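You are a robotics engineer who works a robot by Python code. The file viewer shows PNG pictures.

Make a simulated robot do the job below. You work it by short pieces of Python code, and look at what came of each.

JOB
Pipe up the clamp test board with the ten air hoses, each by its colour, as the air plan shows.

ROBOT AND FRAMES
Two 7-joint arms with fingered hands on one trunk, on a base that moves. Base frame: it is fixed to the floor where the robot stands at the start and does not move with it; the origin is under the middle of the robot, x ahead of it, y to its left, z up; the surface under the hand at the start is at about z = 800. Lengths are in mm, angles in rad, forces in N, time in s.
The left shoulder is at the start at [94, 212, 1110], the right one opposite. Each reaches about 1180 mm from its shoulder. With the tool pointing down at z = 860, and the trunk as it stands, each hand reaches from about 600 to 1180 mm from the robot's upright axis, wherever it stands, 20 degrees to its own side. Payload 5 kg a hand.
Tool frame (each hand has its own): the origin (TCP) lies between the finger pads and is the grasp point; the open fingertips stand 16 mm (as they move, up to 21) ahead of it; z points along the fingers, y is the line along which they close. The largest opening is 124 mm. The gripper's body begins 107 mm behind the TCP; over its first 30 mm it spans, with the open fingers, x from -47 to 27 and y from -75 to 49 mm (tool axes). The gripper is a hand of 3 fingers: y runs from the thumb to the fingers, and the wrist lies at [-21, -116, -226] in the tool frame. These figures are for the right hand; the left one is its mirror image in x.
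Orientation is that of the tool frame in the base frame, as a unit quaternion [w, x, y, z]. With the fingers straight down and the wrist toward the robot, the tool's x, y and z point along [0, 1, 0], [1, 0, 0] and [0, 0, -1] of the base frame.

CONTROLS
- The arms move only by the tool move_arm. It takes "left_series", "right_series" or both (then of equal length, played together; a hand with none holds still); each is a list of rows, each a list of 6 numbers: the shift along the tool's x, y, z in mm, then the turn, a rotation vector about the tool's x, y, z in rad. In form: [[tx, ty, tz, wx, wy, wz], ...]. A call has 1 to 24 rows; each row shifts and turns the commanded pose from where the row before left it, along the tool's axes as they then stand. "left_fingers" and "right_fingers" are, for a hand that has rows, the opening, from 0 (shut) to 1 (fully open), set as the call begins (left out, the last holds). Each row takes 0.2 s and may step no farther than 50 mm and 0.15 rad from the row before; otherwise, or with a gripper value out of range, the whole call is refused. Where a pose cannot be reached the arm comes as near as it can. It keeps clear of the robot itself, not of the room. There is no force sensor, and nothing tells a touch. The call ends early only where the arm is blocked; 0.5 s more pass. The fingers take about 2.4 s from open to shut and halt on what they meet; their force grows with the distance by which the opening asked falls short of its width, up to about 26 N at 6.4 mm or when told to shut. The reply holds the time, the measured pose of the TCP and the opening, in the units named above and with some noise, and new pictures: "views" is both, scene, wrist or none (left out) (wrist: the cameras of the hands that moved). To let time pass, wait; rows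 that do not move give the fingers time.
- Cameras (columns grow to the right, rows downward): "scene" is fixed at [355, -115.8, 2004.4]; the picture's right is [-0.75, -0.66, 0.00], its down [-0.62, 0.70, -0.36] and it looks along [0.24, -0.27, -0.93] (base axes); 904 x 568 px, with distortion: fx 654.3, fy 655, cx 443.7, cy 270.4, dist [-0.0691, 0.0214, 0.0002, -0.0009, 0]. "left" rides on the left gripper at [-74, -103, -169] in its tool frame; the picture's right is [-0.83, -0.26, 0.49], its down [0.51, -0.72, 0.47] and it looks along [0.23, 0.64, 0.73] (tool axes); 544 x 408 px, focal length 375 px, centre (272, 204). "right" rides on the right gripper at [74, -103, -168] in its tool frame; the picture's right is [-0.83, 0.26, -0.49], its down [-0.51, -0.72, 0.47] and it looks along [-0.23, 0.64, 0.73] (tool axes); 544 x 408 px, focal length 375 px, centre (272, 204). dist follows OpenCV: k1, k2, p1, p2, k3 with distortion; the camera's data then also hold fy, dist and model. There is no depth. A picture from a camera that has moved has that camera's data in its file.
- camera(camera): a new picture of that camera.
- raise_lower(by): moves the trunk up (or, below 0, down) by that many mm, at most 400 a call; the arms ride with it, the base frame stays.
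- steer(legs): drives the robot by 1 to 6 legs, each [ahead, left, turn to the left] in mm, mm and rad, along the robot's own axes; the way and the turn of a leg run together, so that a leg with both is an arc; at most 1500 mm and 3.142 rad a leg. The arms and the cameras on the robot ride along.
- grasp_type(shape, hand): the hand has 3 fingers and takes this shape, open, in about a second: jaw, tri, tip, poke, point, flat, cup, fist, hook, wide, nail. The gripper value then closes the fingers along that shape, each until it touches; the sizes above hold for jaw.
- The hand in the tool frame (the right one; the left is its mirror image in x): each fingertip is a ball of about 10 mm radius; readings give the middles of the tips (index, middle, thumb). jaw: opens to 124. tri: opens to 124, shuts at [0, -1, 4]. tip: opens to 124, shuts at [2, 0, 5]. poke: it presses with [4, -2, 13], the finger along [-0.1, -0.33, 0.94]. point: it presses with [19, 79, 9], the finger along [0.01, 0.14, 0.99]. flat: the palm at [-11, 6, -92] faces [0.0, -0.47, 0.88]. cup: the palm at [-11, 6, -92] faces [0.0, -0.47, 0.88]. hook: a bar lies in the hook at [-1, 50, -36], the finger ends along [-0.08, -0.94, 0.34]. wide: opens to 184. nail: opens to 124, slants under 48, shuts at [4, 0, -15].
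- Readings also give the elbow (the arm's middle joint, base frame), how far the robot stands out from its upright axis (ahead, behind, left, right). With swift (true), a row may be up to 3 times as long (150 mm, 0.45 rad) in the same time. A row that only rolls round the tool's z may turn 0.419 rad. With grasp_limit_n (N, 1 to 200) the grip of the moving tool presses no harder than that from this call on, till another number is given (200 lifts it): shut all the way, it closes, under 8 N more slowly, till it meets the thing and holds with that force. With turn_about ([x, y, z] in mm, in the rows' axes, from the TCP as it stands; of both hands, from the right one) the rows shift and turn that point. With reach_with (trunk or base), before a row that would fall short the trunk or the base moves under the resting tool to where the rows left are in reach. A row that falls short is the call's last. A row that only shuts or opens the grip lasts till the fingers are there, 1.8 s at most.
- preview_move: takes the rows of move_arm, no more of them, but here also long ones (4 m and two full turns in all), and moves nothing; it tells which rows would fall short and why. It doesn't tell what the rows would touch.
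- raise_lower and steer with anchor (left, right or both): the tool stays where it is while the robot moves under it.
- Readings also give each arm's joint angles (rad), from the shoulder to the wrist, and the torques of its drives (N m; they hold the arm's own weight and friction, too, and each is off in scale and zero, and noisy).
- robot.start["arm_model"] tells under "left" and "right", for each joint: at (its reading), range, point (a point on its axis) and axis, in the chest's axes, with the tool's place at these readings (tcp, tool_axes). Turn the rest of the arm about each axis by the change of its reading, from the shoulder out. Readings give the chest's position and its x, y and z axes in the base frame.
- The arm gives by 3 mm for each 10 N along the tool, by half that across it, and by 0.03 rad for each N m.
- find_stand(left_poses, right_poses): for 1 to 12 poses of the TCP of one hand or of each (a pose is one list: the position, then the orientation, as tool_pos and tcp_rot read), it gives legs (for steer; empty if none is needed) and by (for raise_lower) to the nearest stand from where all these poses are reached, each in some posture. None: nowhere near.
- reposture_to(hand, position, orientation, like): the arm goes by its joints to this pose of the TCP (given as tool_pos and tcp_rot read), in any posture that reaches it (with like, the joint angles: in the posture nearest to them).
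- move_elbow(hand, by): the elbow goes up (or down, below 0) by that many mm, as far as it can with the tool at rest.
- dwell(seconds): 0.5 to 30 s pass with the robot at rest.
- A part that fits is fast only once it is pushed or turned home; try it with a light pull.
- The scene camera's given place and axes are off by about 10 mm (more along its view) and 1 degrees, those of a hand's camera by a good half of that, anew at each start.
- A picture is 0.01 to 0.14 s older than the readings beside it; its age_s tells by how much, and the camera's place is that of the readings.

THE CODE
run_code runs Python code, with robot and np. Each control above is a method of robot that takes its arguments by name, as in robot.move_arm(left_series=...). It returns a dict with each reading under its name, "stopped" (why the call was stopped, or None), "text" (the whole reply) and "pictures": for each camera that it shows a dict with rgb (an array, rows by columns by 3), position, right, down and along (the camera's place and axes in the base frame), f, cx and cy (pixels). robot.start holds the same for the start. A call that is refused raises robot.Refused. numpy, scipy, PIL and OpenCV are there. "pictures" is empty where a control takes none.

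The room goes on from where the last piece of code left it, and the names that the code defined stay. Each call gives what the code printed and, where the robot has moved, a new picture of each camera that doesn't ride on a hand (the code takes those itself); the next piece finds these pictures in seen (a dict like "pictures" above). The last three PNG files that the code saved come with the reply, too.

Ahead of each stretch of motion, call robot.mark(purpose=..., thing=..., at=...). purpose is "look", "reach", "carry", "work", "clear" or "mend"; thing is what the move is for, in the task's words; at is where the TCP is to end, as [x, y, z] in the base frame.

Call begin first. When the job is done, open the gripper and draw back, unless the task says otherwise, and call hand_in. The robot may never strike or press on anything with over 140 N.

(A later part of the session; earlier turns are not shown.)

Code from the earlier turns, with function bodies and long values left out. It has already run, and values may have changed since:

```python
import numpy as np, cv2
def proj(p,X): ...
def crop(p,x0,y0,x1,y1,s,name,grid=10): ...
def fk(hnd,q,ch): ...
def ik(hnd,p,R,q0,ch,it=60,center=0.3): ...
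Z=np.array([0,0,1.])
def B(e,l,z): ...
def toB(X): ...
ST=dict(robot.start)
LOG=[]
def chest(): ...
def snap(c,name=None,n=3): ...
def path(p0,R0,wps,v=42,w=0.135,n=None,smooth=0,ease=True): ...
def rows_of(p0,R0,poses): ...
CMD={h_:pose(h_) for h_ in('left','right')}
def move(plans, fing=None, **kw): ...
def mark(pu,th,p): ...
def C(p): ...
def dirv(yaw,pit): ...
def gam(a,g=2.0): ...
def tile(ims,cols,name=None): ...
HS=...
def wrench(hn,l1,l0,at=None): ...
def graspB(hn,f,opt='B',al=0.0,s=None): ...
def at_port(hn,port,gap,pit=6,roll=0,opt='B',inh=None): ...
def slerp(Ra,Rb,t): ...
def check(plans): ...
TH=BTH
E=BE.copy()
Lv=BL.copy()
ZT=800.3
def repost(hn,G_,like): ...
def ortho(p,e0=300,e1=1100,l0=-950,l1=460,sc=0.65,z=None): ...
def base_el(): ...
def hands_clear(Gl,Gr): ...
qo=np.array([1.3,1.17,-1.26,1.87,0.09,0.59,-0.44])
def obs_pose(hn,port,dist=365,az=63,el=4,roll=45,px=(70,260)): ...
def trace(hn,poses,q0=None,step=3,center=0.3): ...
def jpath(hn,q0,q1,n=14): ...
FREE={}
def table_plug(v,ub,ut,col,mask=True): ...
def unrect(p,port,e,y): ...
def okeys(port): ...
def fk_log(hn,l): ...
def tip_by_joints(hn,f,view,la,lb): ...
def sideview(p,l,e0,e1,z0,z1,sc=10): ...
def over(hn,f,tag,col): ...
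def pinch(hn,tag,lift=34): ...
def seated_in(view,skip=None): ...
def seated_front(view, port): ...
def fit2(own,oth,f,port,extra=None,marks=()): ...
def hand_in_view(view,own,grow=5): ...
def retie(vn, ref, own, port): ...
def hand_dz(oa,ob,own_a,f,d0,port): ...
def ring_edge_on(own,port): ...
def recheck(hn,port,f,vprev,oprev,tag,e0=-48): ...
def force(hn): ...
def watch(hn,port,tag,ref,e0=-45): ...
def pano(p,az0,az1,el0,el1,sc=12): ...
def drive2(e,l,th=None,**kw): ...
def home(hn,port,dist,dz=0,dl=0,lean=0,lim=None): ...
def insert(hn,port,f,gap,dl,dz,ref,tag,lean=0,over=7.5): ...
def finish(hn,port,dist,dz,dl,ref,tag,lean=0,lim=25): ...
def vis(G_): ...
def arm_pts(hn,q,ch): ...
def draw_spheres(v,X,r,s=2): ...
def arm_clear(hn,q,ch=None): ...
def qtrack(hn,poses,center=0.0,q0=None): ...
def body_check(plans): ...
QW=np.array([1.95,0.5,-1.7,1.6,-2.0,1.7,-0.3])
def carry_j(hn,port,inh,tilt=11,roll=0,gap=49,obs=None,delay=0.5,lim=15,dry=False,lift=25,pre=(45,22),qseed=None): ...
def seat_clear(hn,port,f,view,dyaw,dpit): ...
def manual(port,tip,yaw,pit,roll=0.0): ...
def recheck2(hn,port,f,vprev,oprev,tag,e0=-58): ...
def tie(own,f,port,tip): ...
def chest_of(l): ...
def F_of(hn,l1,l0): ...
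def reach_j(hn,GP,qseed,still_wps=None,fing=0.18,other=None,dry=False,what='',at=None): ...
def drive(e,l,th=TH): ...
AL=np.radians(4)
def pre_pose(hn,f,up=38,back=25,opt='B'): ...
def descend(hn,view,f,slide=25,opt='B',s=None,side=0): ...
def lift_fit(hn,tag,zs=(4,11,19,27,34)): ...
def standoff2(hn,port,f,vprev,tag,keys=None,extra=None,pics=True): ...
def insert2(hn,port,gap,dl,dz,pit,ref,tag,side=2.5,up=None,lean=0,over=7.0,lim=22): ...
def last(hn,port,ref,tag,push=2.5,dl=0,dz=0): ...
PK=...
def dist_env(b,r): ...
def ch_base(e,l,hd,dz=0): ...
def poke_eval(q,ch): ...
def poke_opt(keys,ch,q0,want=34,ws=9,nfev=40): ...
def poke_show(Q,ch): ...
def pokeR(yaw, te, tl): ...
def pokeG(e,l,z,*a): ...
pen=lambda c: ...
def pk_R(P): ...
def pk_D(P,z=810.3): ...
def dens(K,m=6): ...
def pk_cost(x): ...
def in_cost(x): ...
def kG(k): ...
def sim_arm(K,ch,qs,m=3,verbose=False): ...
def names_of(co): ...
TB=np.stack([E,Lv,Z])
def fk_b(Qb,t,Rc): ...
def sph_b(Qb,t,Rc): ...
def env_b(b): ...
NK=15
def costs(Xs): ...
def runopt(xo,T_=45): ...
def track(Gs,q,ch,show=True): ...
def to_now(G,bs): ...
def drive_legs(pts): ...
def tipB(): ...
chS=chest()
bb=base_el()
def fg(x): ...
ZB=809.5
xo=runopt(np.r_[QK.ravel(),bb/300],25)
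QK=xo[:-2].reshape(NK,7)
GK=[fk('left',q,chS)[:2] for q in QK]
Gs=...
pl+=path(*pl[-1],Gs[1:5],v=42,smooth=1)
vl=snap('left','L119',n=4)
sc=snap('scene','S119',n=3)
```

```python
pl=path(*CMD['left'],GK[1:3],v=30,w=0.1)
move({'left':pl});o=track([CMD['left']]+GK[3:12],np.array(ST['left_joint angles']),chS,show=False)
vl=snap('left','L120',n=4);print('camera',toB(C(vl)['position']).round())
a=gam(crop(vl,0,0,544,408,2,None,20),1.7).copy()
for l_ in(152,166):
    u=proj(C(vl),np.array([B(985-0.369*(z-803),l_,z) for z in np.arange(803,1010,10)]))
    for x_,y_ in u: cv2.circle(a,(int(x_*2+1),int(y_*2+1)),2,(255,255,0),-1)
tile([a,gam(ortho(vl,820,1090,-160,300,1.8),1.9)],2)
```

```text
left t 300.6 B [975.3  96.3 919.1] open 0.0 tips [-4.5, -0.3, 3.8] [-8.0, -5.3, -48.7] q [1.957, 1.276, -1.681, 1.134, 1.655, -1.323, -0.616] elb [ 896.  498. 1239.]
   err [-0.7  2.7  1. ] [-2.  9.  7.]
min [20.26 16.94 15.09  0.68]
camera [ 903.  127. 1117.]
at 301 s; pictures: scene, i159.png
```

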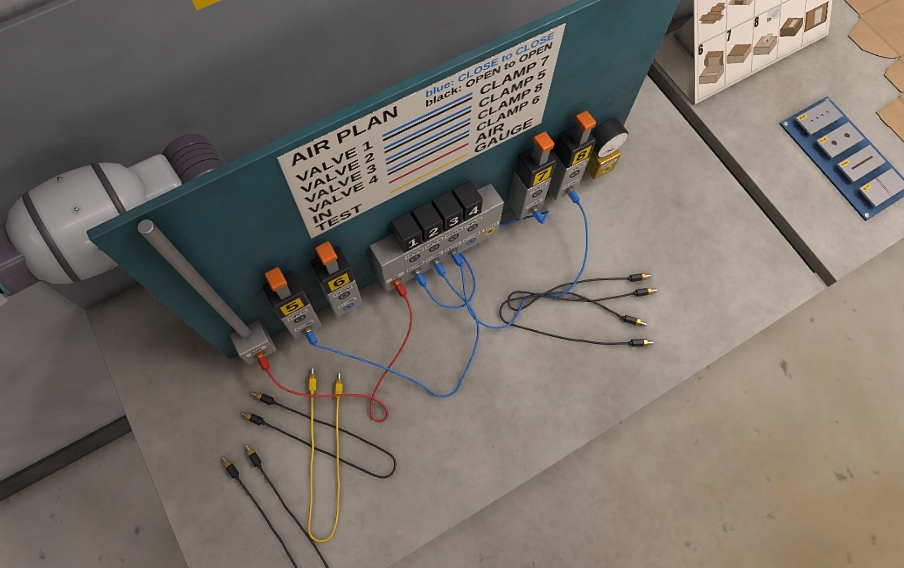

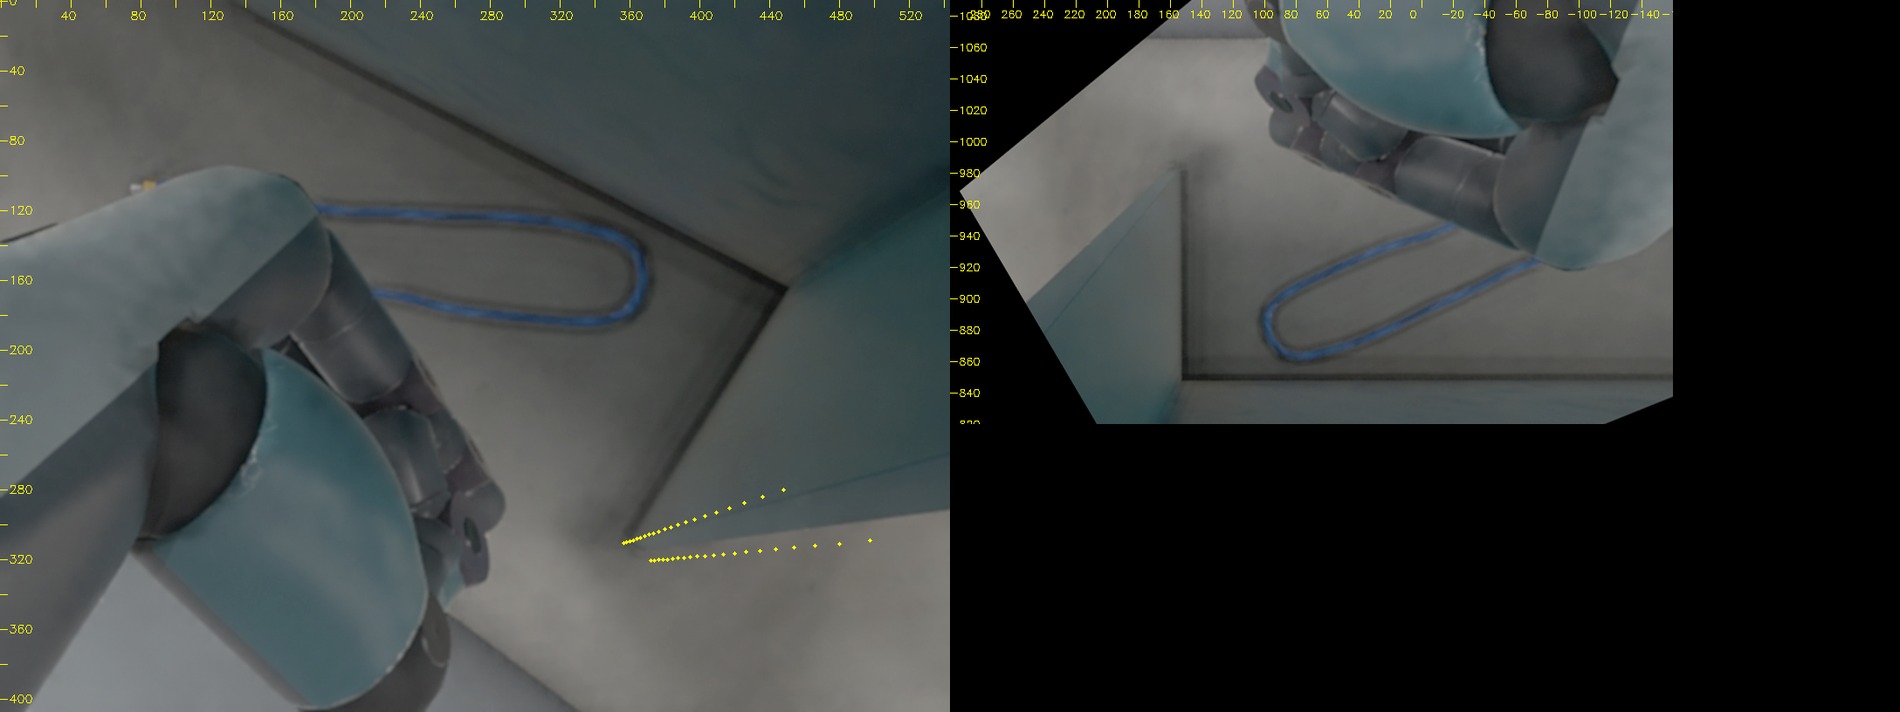

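```python
def atz(G,z,de=0): t=G[0]+G[1]@PK[0,:3];return (G[0]+Z*(z-t[2])+E*de,G[1])
G4=atz(GK[4],808.6,-2)
pl=path(*CMD['left'],[GK[3],atz(GK[4],816,-2)],v=22,w=0.1,smooth=1)
move({'left':pl});FREE['left']=LOG[-1];move({'left':[atz(GK[4],811.5,-2),G4]});print(tipB().round(1));wrench('left',LOG[-1],FREE['left'])
GD=[atz(G,808.6) for G in GK[5:12]]
o=track([CMD['left']]+GD,np.array(ST['left_joint angles']),chS,show=False)
vl=snap('left','L121',n=4);tile([gam(crop(vl,0,0,544,408,2,None,20),1.7),gam(ortho(vl,820,1090,-160,300,1.8),1.9)],2)
```

```text
left t 302.5 B [921.6  17.3 819.6] open 0.0 tips [-4.5, -0.3, 3.8] [-8.0, -5.3, -48.7] q [1.766, 1.223, -1.641, 1.056, 1.986, -0.895, -0.667] elb [ 887.  482. 1200.]
   err [ 1.8  1.6 -0.6] [1. 7. 5.]
left t 303.2 B [920.6  16.3 813.6] open 0.0 tips [-4.5, -0.3, 3.8] [-8.0, -5.3, -48.7] q [1.752, 1.215, -1.637, 1.042, 1.995, -0.89, -0.677] elb [ 886.  481. 1195.]
   err [0.8 0.6 0.8] [-1.  7.  4.]
[916.6  19.  810.2]
hand pushes with [ 1.1  1.7 -0.8] res [-1.   0.7  0.4 -0.3 -0.   0.4  1.2] | full [ 1.2 -0.5 -0.4] [ 0.57  0.05 -0.27]
min [18.17 16.99 14.7   0.7 ]
at 303 s; pictures: scene, i160.png
```

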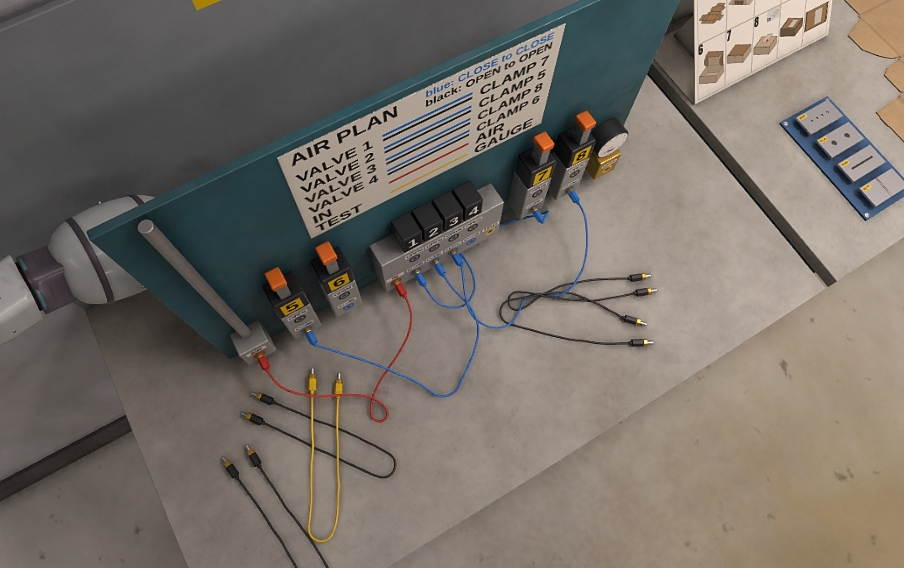

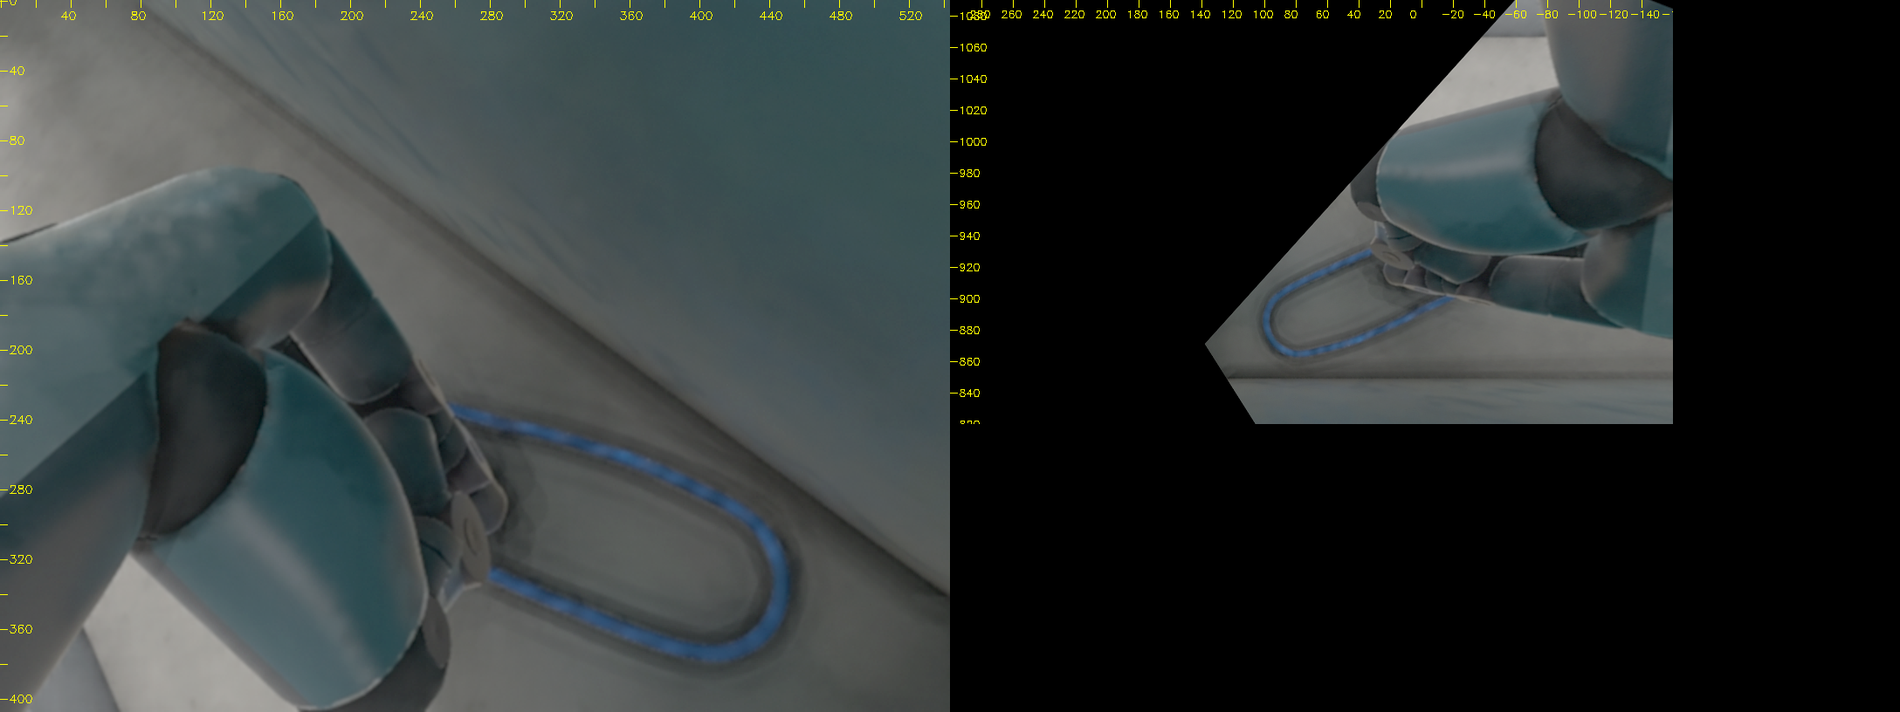

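```python
mark('work','blue hose drawn out from behind the board',kG([470,360,50,0,-18,ZB])[0])
GD=[atz(G,808.3) for G in GK[5:12]]
pl=path(*CMD['left'],GD[:3],v=18,w=0.09);move({'left':pl});print(tipB().round(1))
o=track([CMD['left']]+GD[3:],np.array(ST['left_joint angles']),chS,show=False)
vl=snap('left','L122',n=4);tile([gam(crop(vl,0,0,544,408,2,None,20),1.7),gam(ortho(vl,820,1090,-160,300,1.8),1.9)],2)
```

```text
left t 306.1 B [1015.7   87.2  815.4] open 0.0 tips [-4.5, -0.3, 3.8] [-7.8, -4.7, -49.5] q [1.78, 1.3, -1.7, 1.176, 1.62, -0.979, -1.138] elb [ 901.  514. 1215.]
   err [0.1 0.1 1.8] [-7.  1. -3.]
[1015.9   91.6  811.4]
min [36.03 16.97 17.77  0.72]
at 306 s; pictures: scene, i161.png
```

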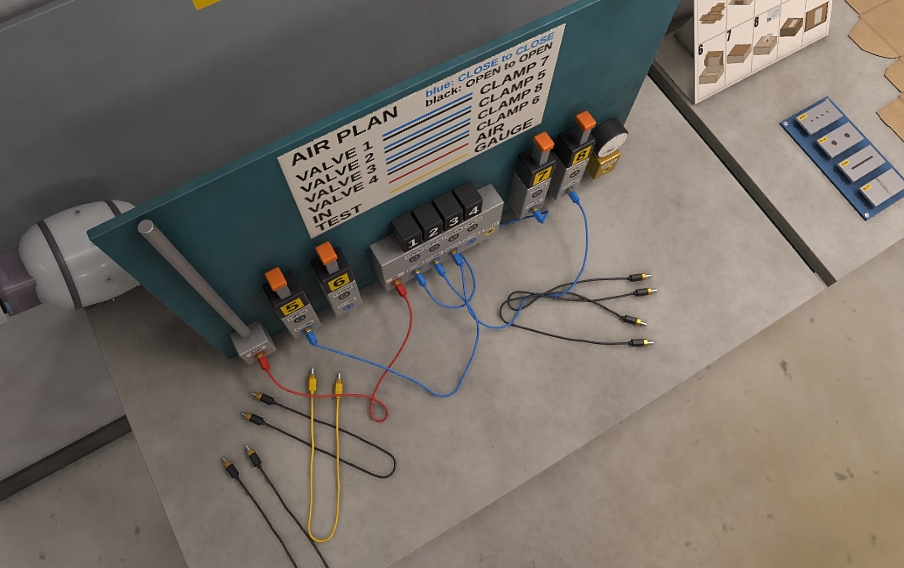

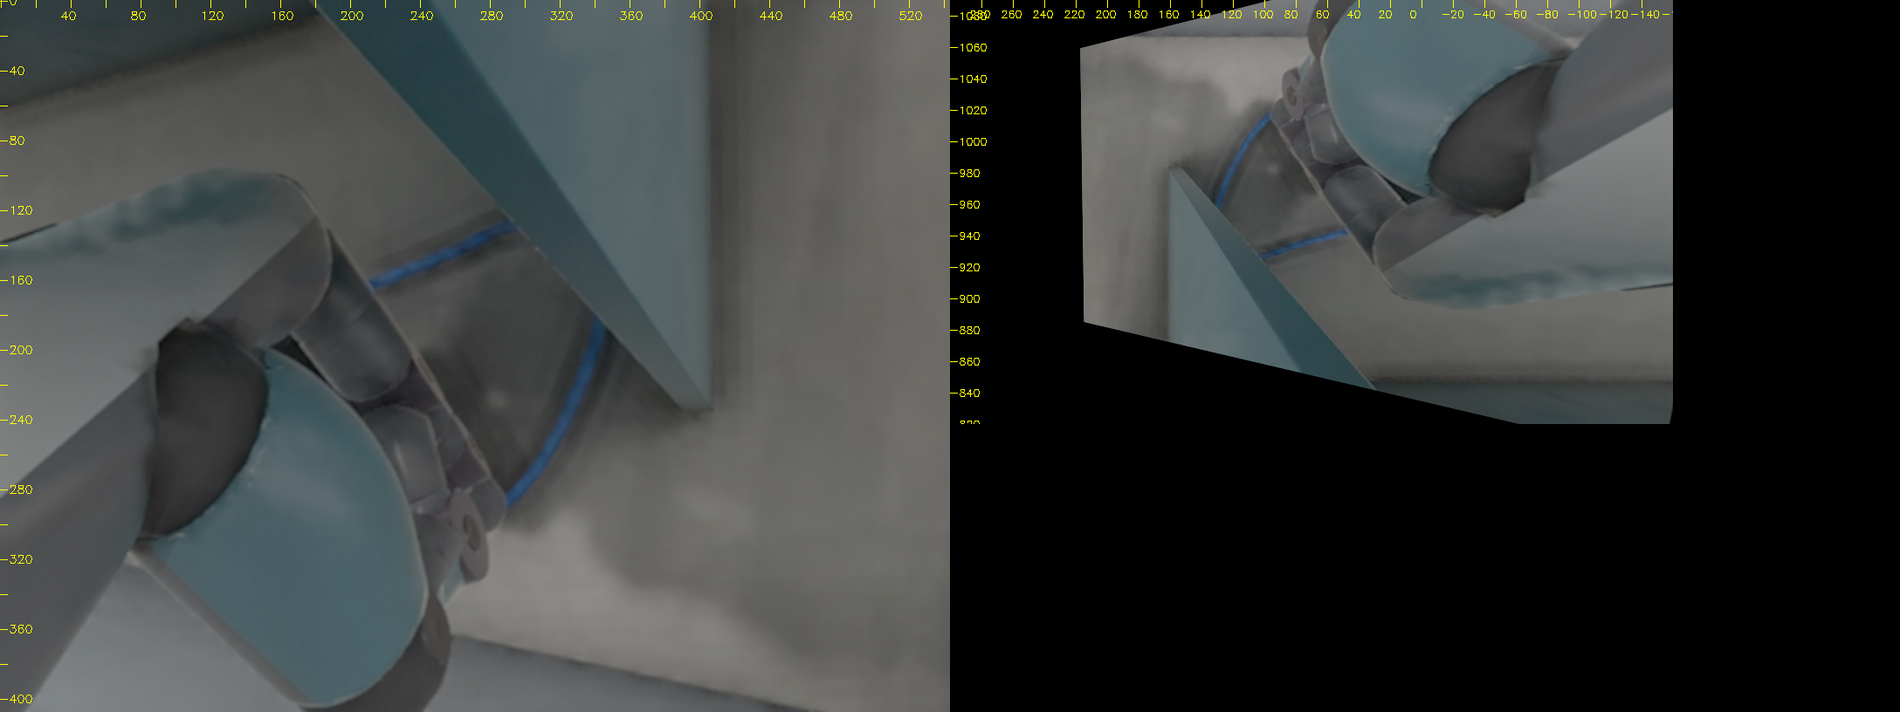

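```python
GD=[atz(G,807.8) for G in GK[5:12]]
pl=path(*CMD['left'],GD[3:],v=18,w=0.1);move({'left':pl});print(tipB().round(1))
vl=snap('left','L123',n=4);sc=snap('scene','S123',n=3);tile([gam(crop(vl,0,0,544,408,2,None,20),1.7),gam(ortho(vl,820,1090,-60,400,1.8),1.9)],2)
```

```text
left t 309.8 B [1006.5  235.4  817.5] open 0.0 tips [-5.1, -4.4, 2.4] [-9.4, -3.9, -50.1] q [1.768, 1.766, -1.84, 1.789, 0.719, -0.588, 0.876] elb [ 934.  732. 1259.]
   err [1.7 0.1 4.2] [-2.  0.  3.]
[1000.9  238.1  813.9]
at 310 s; pictures: scene, i162.png
```

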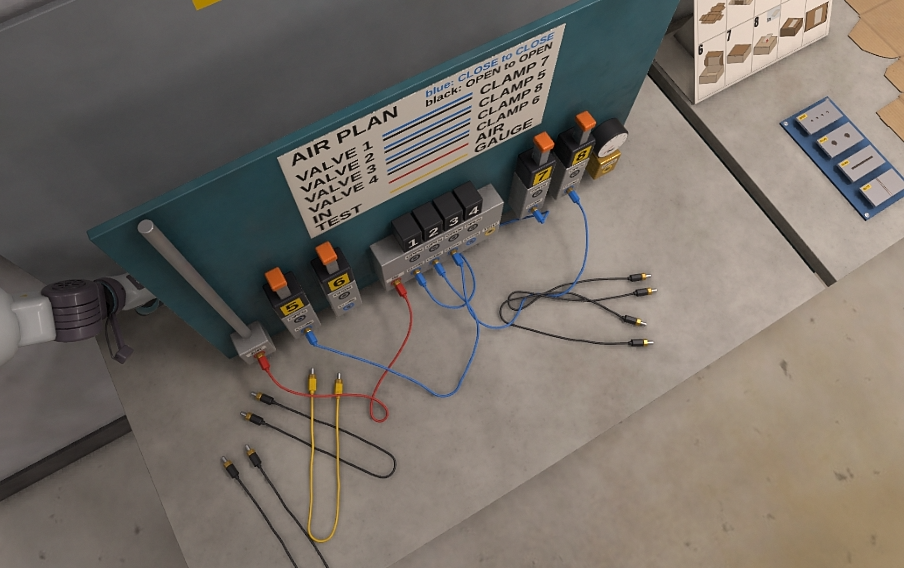

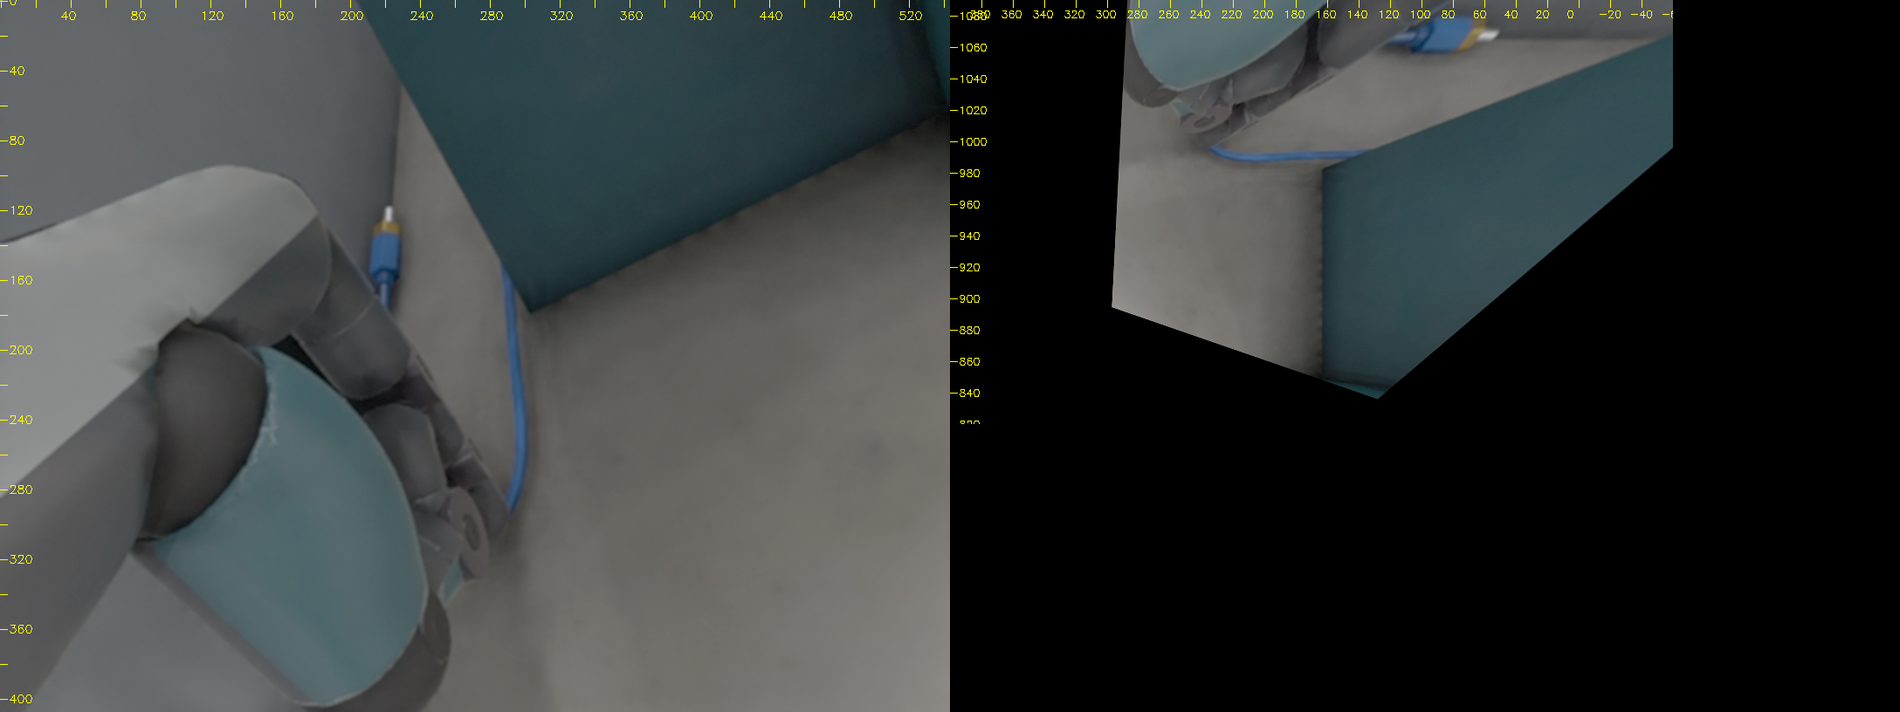

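```python
ZB=808.6
Gs=[kG([998,290,-8,-15,-4,ZB]),kG([985,362,5,-13,-12,ZB])]
o=track([CMD['left']]+Gs,np.array(ST['left_joint angles']),chS,show=False)
pl=path(*CMD['left'],Gs,v=22,w=0.1,smooth=1);move({'left':pl});print(tipB().round(1))
vl=snap('left','L124',n=4);sc=snap('scene','S124',n=3);tile([gam(crop(vl,0,0,544,408,2,None,20),1.7),gam(ortho(vl,820,1090,-30,430,1.8),1.9)],2)
```

```text
min [98.47 22.19 27.77  0.65]
left t 311.6 B [989.7 362.2 816.3] open 0.0 tips [-4.8, -3.5, 2.0] [-8.2, -3.9, -49.7] q [1.553, 1.923, -1.702, 1.861, 1.342, -0.534, -0.037] elb [ 923.  792. 1310.]
   err [-0.2  1.2  2.1] [-7.  3.  2.]
[985.7 366.6 814.2]
at 312 s; pictures: scene, i163.png
```

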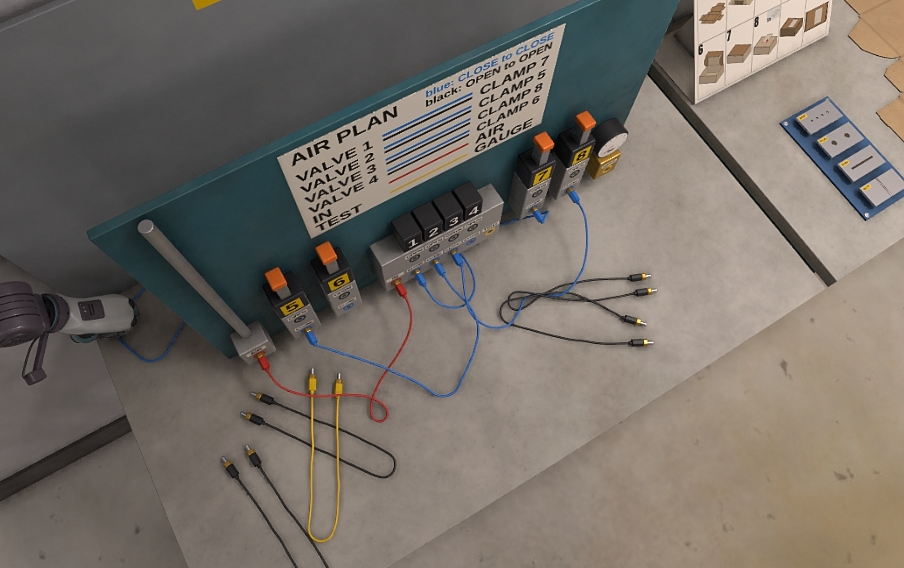

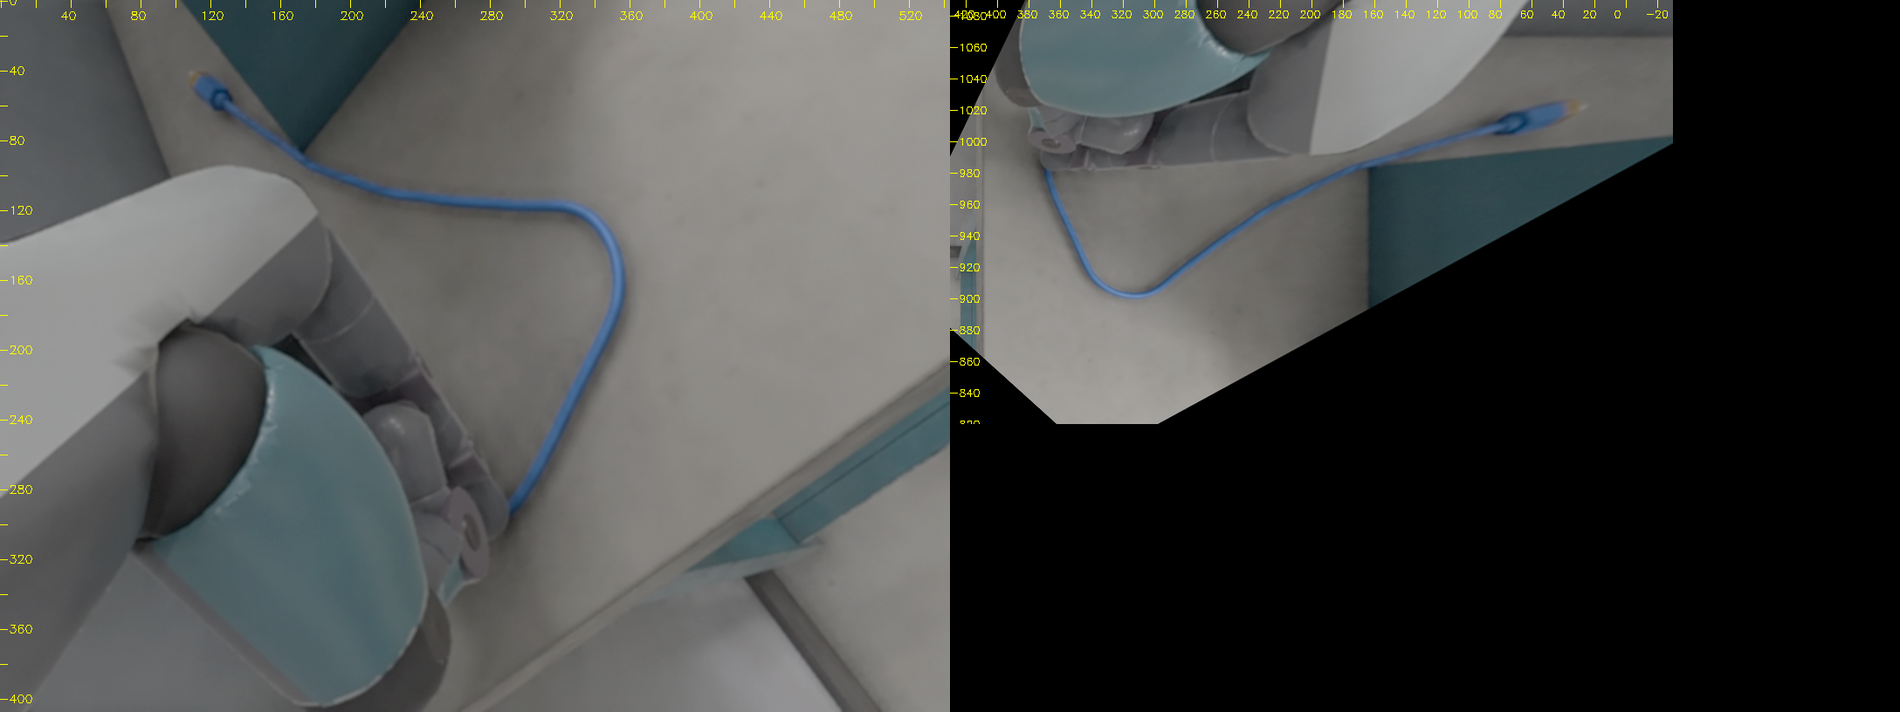

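```python
ZB=808.8
Gs=[kG([980,360,6,-13,-13,821]),kG([935,325,12,-10,-15,820]),kG([925,319,14,-9,-15,ZB+1])]
G2=[kG([912,318,15,-9,-15,ZB]),kG([880,335,20,-7,-16,ZB]),kG([800,370,30,-3,-16,ZB]),kG([700,372,37,0,-17,ZB])]
o=track([CMD['left']]+Gs+G2+[kG([450,370,50,0,-18,ZB])],np.array(ST['left_joint angles']),chS)
pl=[Gs[0]]+path(*Gs[0],Gs[1:2],v=22,ease=False)+[Gs[2],G2[0]];pl+=path(*pl[-1],G2[1:],v=20,w=0.1,smooth=1)
move({'left':pl});print(tipB().round(1))
vl=snap('left','L125',n=4);sc=snap('scene','S125',n=3);tile([gam(crop(vl,0,0,544,408,2,None,20),1.7),gam(crop(sc,60,260,330,530,3,None,20),1.5)],2)
```

```text
[985. 362. 809.] clr [133.  22. 124.] mg 0.64 err 0.0 elb [ 925.  789. 1308.] [ 1.55  1.92 -1.7   1.86  1.33 -0.54 -0.03]
[890. 330. 809.] clr [56. 42. 81.] mg 0.62 err 0.0 elb [ 934.  746. 1288.] [ 1.56  1.82 -1.63  1.89  1.58 -0.7  -0.27]
[773. 371. 809.] clr [102.  51. 136.] mg 0.44 err 0.0 elb [ 933.  753. 1290.] [ 1.56  1.84 -1.67  2.07  1.7  -0.69 -0.41]
[649. 372. 809.] clr [128.  49. 162.] mg 0.29 err 0.0 elb [ 938.  706. 1267.] [ 1.54  1.73 -1.66  2.23  1.57 -0.69 -0.22]
[525. 371. 809.] clr [188.  54. 222.] mg 0.17 err 0.0 elb [ 933.  625. 1225.] [ 1.54  1.54 -1.65  2.34  1.34 -0.74  0.09]
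[450. 370. 809.] clr [179.  70. 214.] mg 0.13 err 0.0 elb [ 917.  562. 1192.] [ 1.55  1.38 -1.65  2.38  1.23 -0.78  0.25]
min [53.11 22.23 70.58  0.13]
left t 316.1 B [704.9 369.1 814.5] open 0.0 tips [-4.7, 1.5, 3.8] [-8.2, -3.9, -49.7] q [1.571, 1.78, -1.702, 2.152, 1.663, -0.686, -0.335] elb [ 934.  733. 1280.]
   err [-0.3  1.3  2.4] [-3.  3.  8.]
[700.2 371.7 811.3]
at 316 s; pictures: scene, i164.png
```

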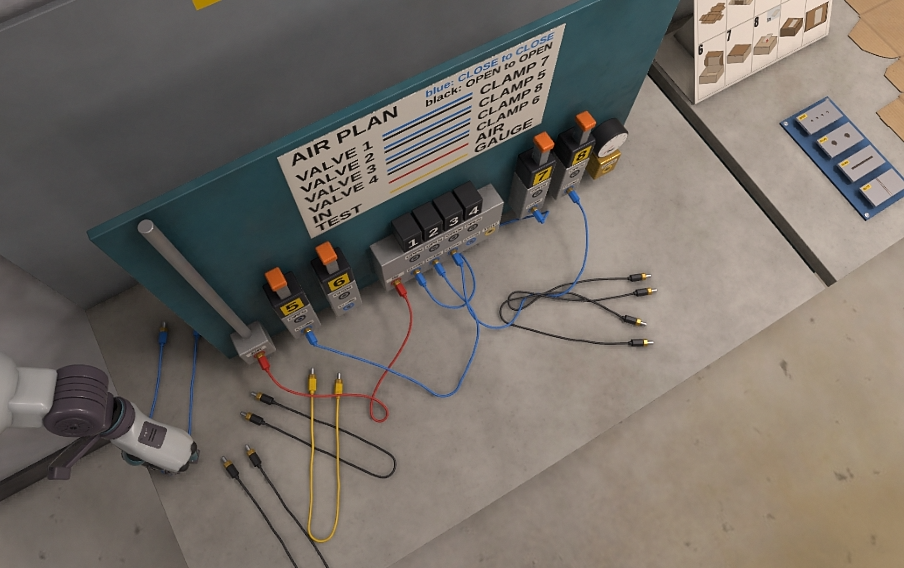

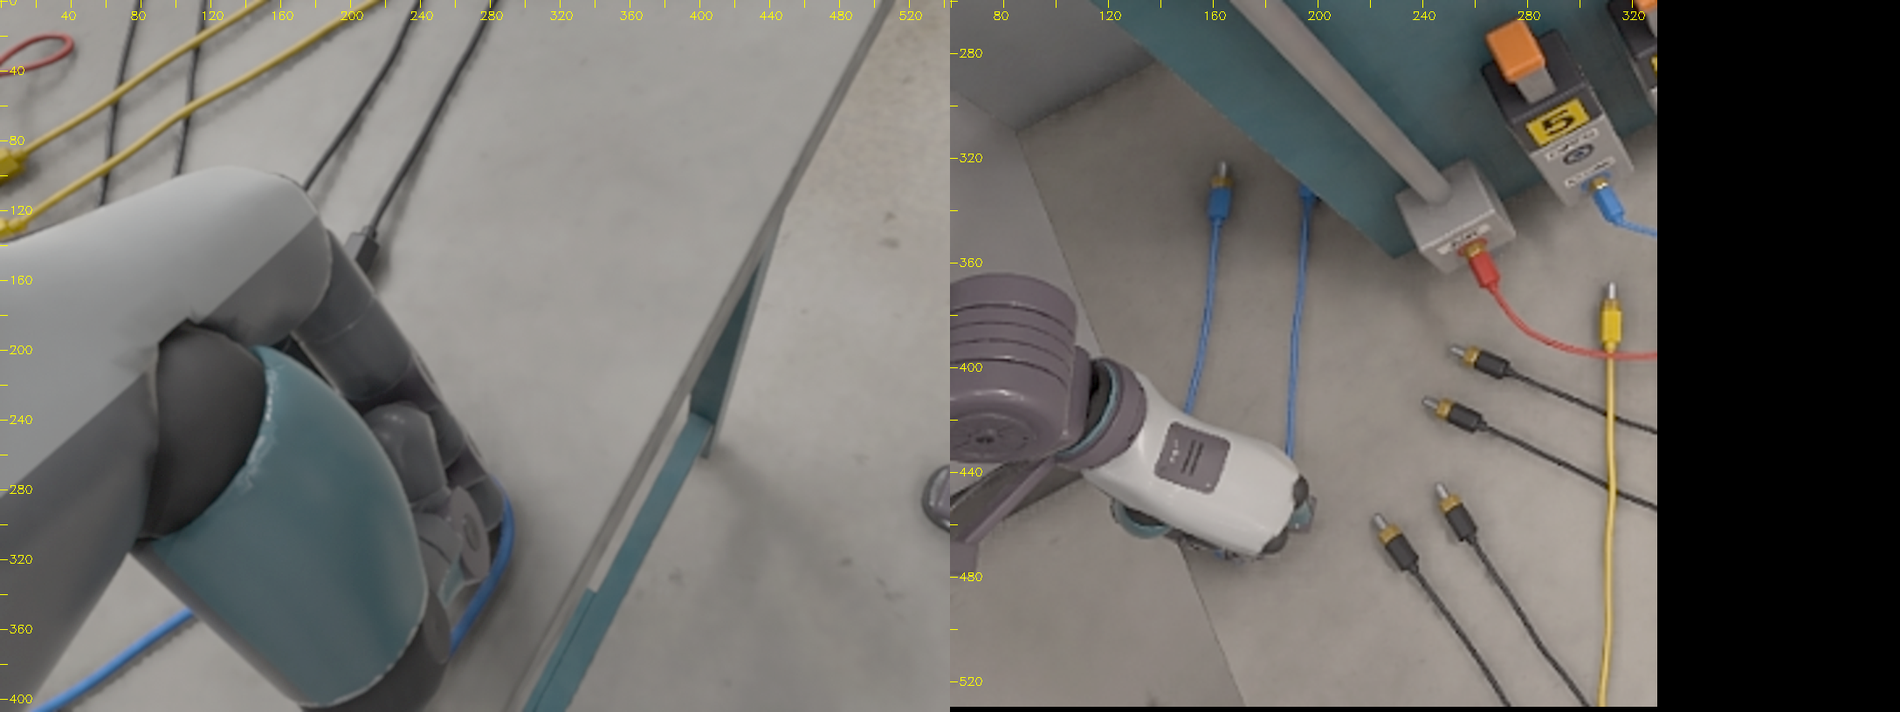

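```python
Gs=[kG([600,370,42,0,-18,ZB]),kG([470,368,52,0,-20,ZB])]
pl=path(*CMD['left'],Gs,v=28,w=0.1,smooth=1);pl+=[kG([476,368,52,0,-20,820]),kG([484,368,52,0,-20,850]),kG([490,372,52,0,-20,885])]
move({'left':pl});print(tipB().round(1))
vl=snap('left','L126',n=4);sc=snap('scene','S126',n=3);tile([gam(crop(vl,0,0,544,408,2,None,20),1.5),gam(ortho(sc,400,900,100,440,1.8),1.3)],2)
```

```text
left t 319.2 B [494.4 366.8 892.2] open 0.0 tips [-4.7, 1.5, 3.8] [-8.2, -3.9, -49.7] q [1.653, 1.517, -1.571, 2.407, 1.539, -0.894, 0.037] elb [ 931.  611. 1232.]
   err [0.1 0.4 4.5] [-6.  2.  5.]
[490.3 370.7 889.6]
at 319 s; pictures: scene, i165.png
```

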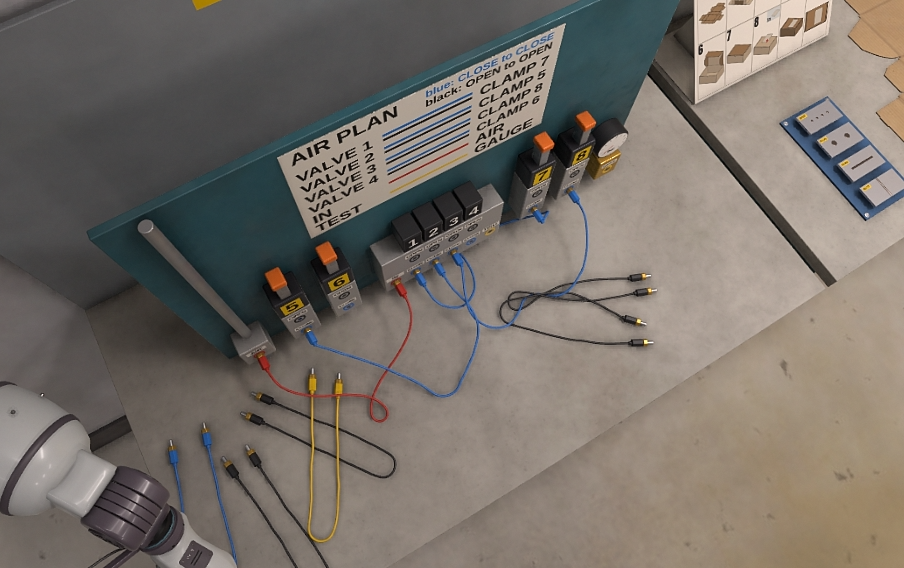

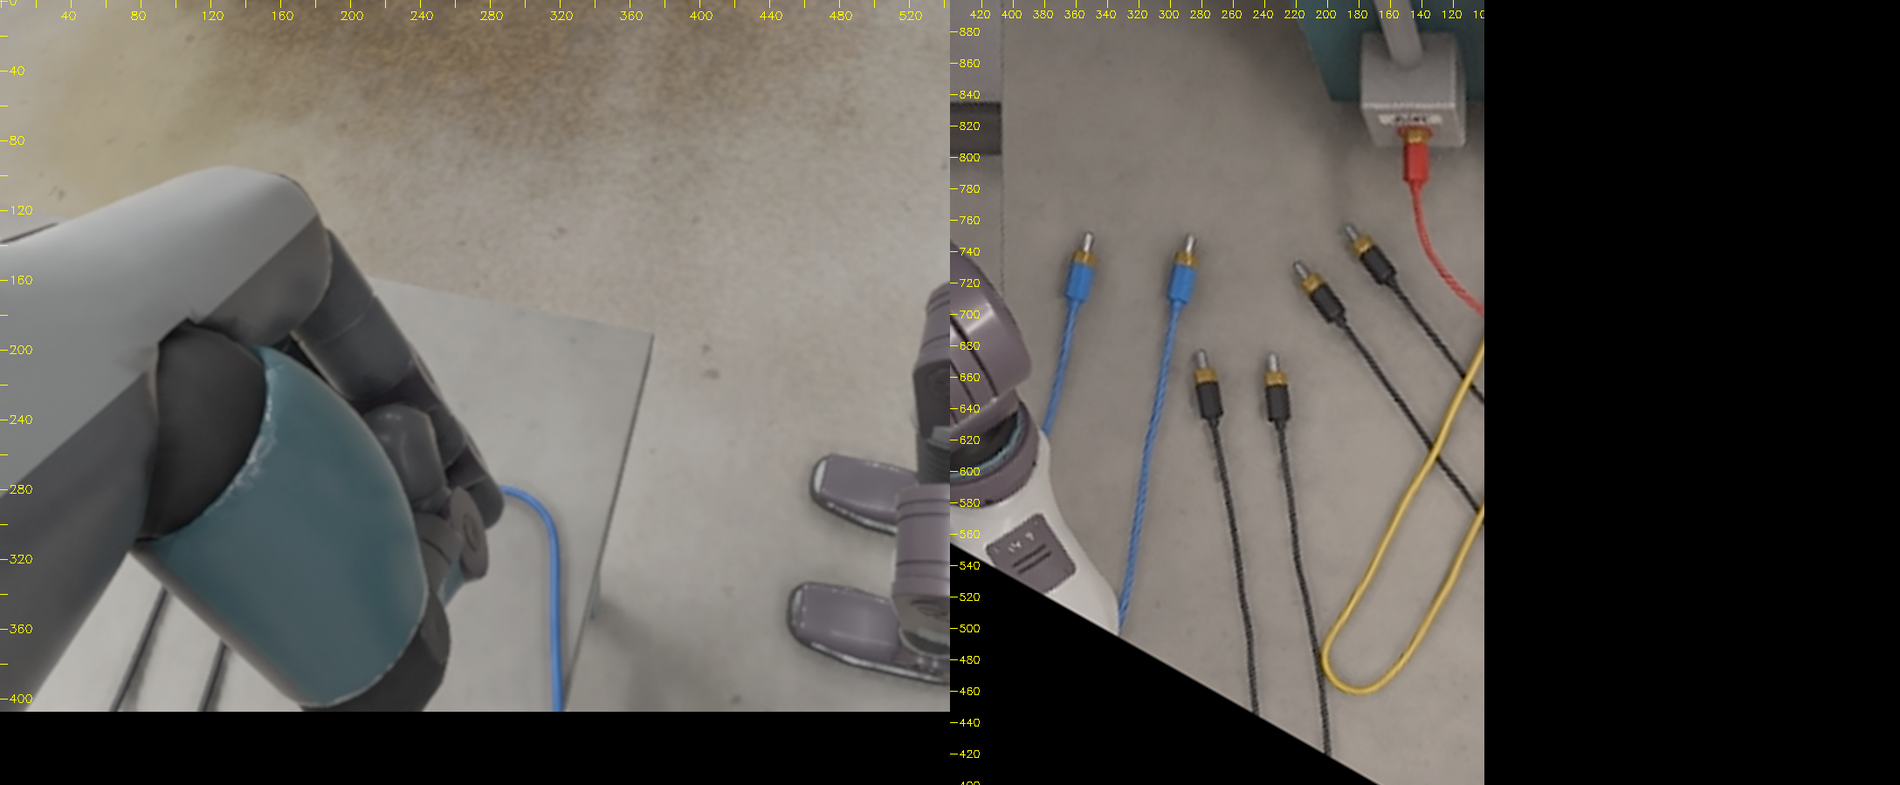

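```python
def hand_pts(hn,G):
    S_=HS if hn=='right' else PK
    return G[0]+S_[:,:3]@G[1].T,S_[:,3]
def splug(sc,e,l,hd,col):
    d=dirv(TH+np.radians(hd),0);c=B(e,l,ZT+6);return table_plug(sc,proj(C(sc),c-d*18)[0],proj(C(sc),c+d*11)[0],col)
fD1=splug(sc,737,290,-12,'blue');fD2=splug(sc,738,354,-12,'blue')
inh0=(np.array([25.5,-1.5,-6.]),np.array([0.99,-0.04,0.13]))
for bl in(260,300,340):
    ch=ch_base(-51,bl,0);o=[]
    for G in(graspB('right',fD1,al=AL),graspB('right',fD2,al=AL),at_port('right','6C',0,3,-20,'B',inh0)):
        q,err,mg,pts=ik('right',G[0],G[1],QW,ch,center=0.1);o.append(f'{err:.0f}/{mg:.2f} q6 {q[5]:.2f} q4 {q[3]:.2f}')
    GO=obs_pose('left','6C');q,err,mg,pts=ik('left',GO[0],GO[1],qo,ch,center=0.1);print(bl,o,'obs',round(err),round(mg,2),q.round(2),toB(pts[3]).round())
```

```text
fit c [736.3 288.1 806.4] yaw/pitch/roll [-12.2  -0.    0.2]  sd [0.2 0.2 0.1 0.7 0.3 2.3] rms 0.66
fit c [737.1 352.9 806.4] yaw/pitch/roll [-12.4   0.    1.7]  sd [0.2 0.2 0.1 0.7 0.3 2.3] rms 0.68
260 ['0/0.26 q6 1.74 q4 1.16', '0/0.23 q6 1.78 q4 1.00', '0/0.55 q6 1.46 q4 1.56'] obs 0 0.73 [ 1.46  0.61 -1.43  1.78 -0.22  0.27 -0.55] [ 370.  716. 1042.]
300 ['0/0.28 q6 1.73 q4 1.23', '0/0.25 q6 1.76 q4 1.10', '0/0.56 q6 1.44 q4 1.55'] obs 0 0.76 [ 1.47  0.53 -1.45  1.75 -0.21  0.22 -0.56] [ 387.  725. 1038.]
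340 ['0/0.29 q6 1.72 q4 1.30', '0/0.27 q6 1.74 q4 1.18', '0/0.58 q6 1.43 q4 1.52'] obs 0 0.8 [ 1.48  0.46 -1.46  1.71 -0.21  0.18 -0.56] [ 401.  732. 1033.]
at 319 s; pictures: none, as the robot has not moved
```

```python
mark('reach','blue hose plug for CLAMP 6 CLOSE',graspB('right',fD1,al=AL)[0])
r=drive_legs([(-40,560,0),(-51,250,0)])
GO=obs_pose('left','6C');GW=(GO[0]+Lv*440-E*50+Z*10,GO[1]);q0=np.array(ST['left_joint angles'])
for seed in(qo,np.array([1.6,1.3,-1.6,1.9,0.8,-0.3,-1.2]),np.array([1.1,1.3,-1.0,1.9,-0.7,0.5,0])):
    q1,err,mg,pts=ik('left',GW[0],GW[1],seed,chest(),center=0.0);print(q1.round(2),round(err),round(mg,2),toB(pts[3]).round(),{k:round(float(x)) for k,x in jpath('left',q0,q1).items()})
    q2=qtrack('left',path(*GW,[GO]),q0=q1)[-1];print('   ->',q2.round(2))
print(toB(GW[0]).round())
```

```text
[[-56.942, -401.04, 1.614], [-11.0, -310.0, 0.0]]
left t 326.8 B [326.7 494.9 890.8] open 0.0 tips [-4.7, 1.5, 3.8] [-8.2, -3.9, -49.7] q [1.653, 1.517, -1.573, 2.407, 1.541, -0.894, 0.037] elb [  76.  927. 1234.]
right t 326.8 B [529.6 -74.5 940.8] open 22.5 tips [4.7, 21.2, -14.1] [3.4, -21.9, -16.7] q [1.868, 1.129, -1.557, 2.175, -1.963, 1.707, -0.394] elb [ 208. -392. 1217.]
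base [-76.8 244.5] -1.97 None
[ 1.26  1.32 -1.22  1.71 -0.02  1.02 -0.69] 0 0.8 [ 136.  907. 1160.] {'dev': 57, 'board': 358, 'table': 72, 'hands': 468, 'sink': 6, 'len': 443}
   -> [ 1.45  0.65 -1.39  1.75 -0.23  0.31 -0.53]
[ 2.31  1.21 -2.53  1.71  0.44  1.09 -1.07] 0 0.03 [ 206.  890. 1280.] {'dev': 82, 'board': 351, 'table': 57, 'hands': 465, 'sink': 19, 'len': 409}
   -> [ 1.92  0.6  -2.02  1.75  1.04  0.49 -1.54]
[ 0.88  1.25 -0.73  1.71 -0.22  1.04 -0.52] 0 0.8 [ 115.  899. 1107.] {'dev': 76, 'board': 339, 'table': 74, 'hands': 463, 'sink': 3, 'len': 476}
   -> [ 1.3   0.61 -1.19  1.75 -0.69  0.37 -0.16]
[608. 526. 985.]
at 327 s; pictures: scene
```

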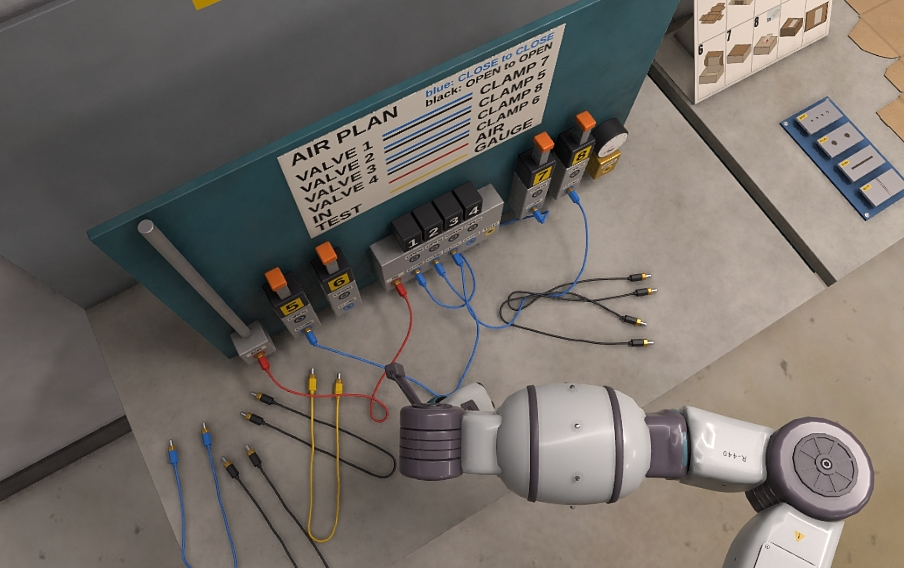

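```python
GW=(GO[0]+Lv*450-E*80+Z*10,GO[1]);print(hands_clear(GW,graspB('right',fD1,al=AL)),hands_clear(GW,graspB('right',fD2,al=AL)))
q1,err,mg,pts=ik('left',GW[0],GW[1],np.array([1.15,1.3,-1.1,1.8,-0.1,1.0,-0.6]),chest(),center=0.0);print(q1.round(2),jpath('left',q0,q1))
repost('left',GW,q1)
GP=pre_pose('right',fD1,up=42,back=10);pr=path(*CMD['right'],[(B(640,150,915),slerp(CMD['right'][1],GP[1],0.6)),(GP[0]+Z*30-Lv*25-E*10,GP[1]),GP],v=40,smooth=2)
ok=check({'right':pr});body_check({'right':pr});trace('right',pr,center=0.0,step=30)
if ok:
    move({'right':pr},{'right':0.18});v,fa=over('right',fD1,'127','blue')
```

```text
101.37584923856215 65.79763218336387
[ 1.1   1.37 -1.08  1.77 -0.03  1.02 -0.7 ] {'dev': np.float64(66.51448052405073), 'board': np.float64(370.37535623328756), 'table': np.float64(71.98433369968154), 'hands': np.float64(467.8818150475257), 'sink': np.float64(5.841416360467861), 'len': np.float64(435.11743313134355)}
left t 330.4 B [577.8 536.5 986.3] open 0.0 tips [-4.7, 1.5, 3.8] [-8.2, -3.9, -49.7] q [1.098, 1.37, -1.07, 1.768, -0.031, 1.025, -0.7] elb [ 108.  917. 1165.]
   err [-0.4  0.1  1.1] [-1. -1. -1.]
right: n 12 board 101@5 table 40@11 | hands 108@11 | every row is in reach
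right arm: board 136@9 table 199 | arms apart 99@11
   0 [ 1.87  1.05 -1.56  2.14 -1.96  1.74 -0.35] err 0.0 mg 0.26 elb [ 241. -371. 1214.] wr [ 487.   -5. 1181.]
   11 [ 1.82  0.01 -1.7   1.1  -1.93  1.97 -0.27] err 0.0 mg 0.04 elb [ 457.   52. 1154.] wr [ 690.  416. 1058.]
right t 333.3 B [701.7 295.1 837.1] open 22.5 tips [4.7, 21.2, -14.1] [3.4, -21.9, -16.7] q [1.969, -0.035, -1.969, 1.1, -1.658, 1.808, -0.236] elb [ 468.   70. 1219.]
   err [0.1 0.  2.1] [-4.  1.  0.]
fit c [736.6 288.9 806.3] yaw/pitch/roll [-11.6   0.1  -1.6]  sd [0.1 0.1 0.2 0.4 0.5 0.9] rms 0.66
at 333 s; pictures: scene, i166.png
```

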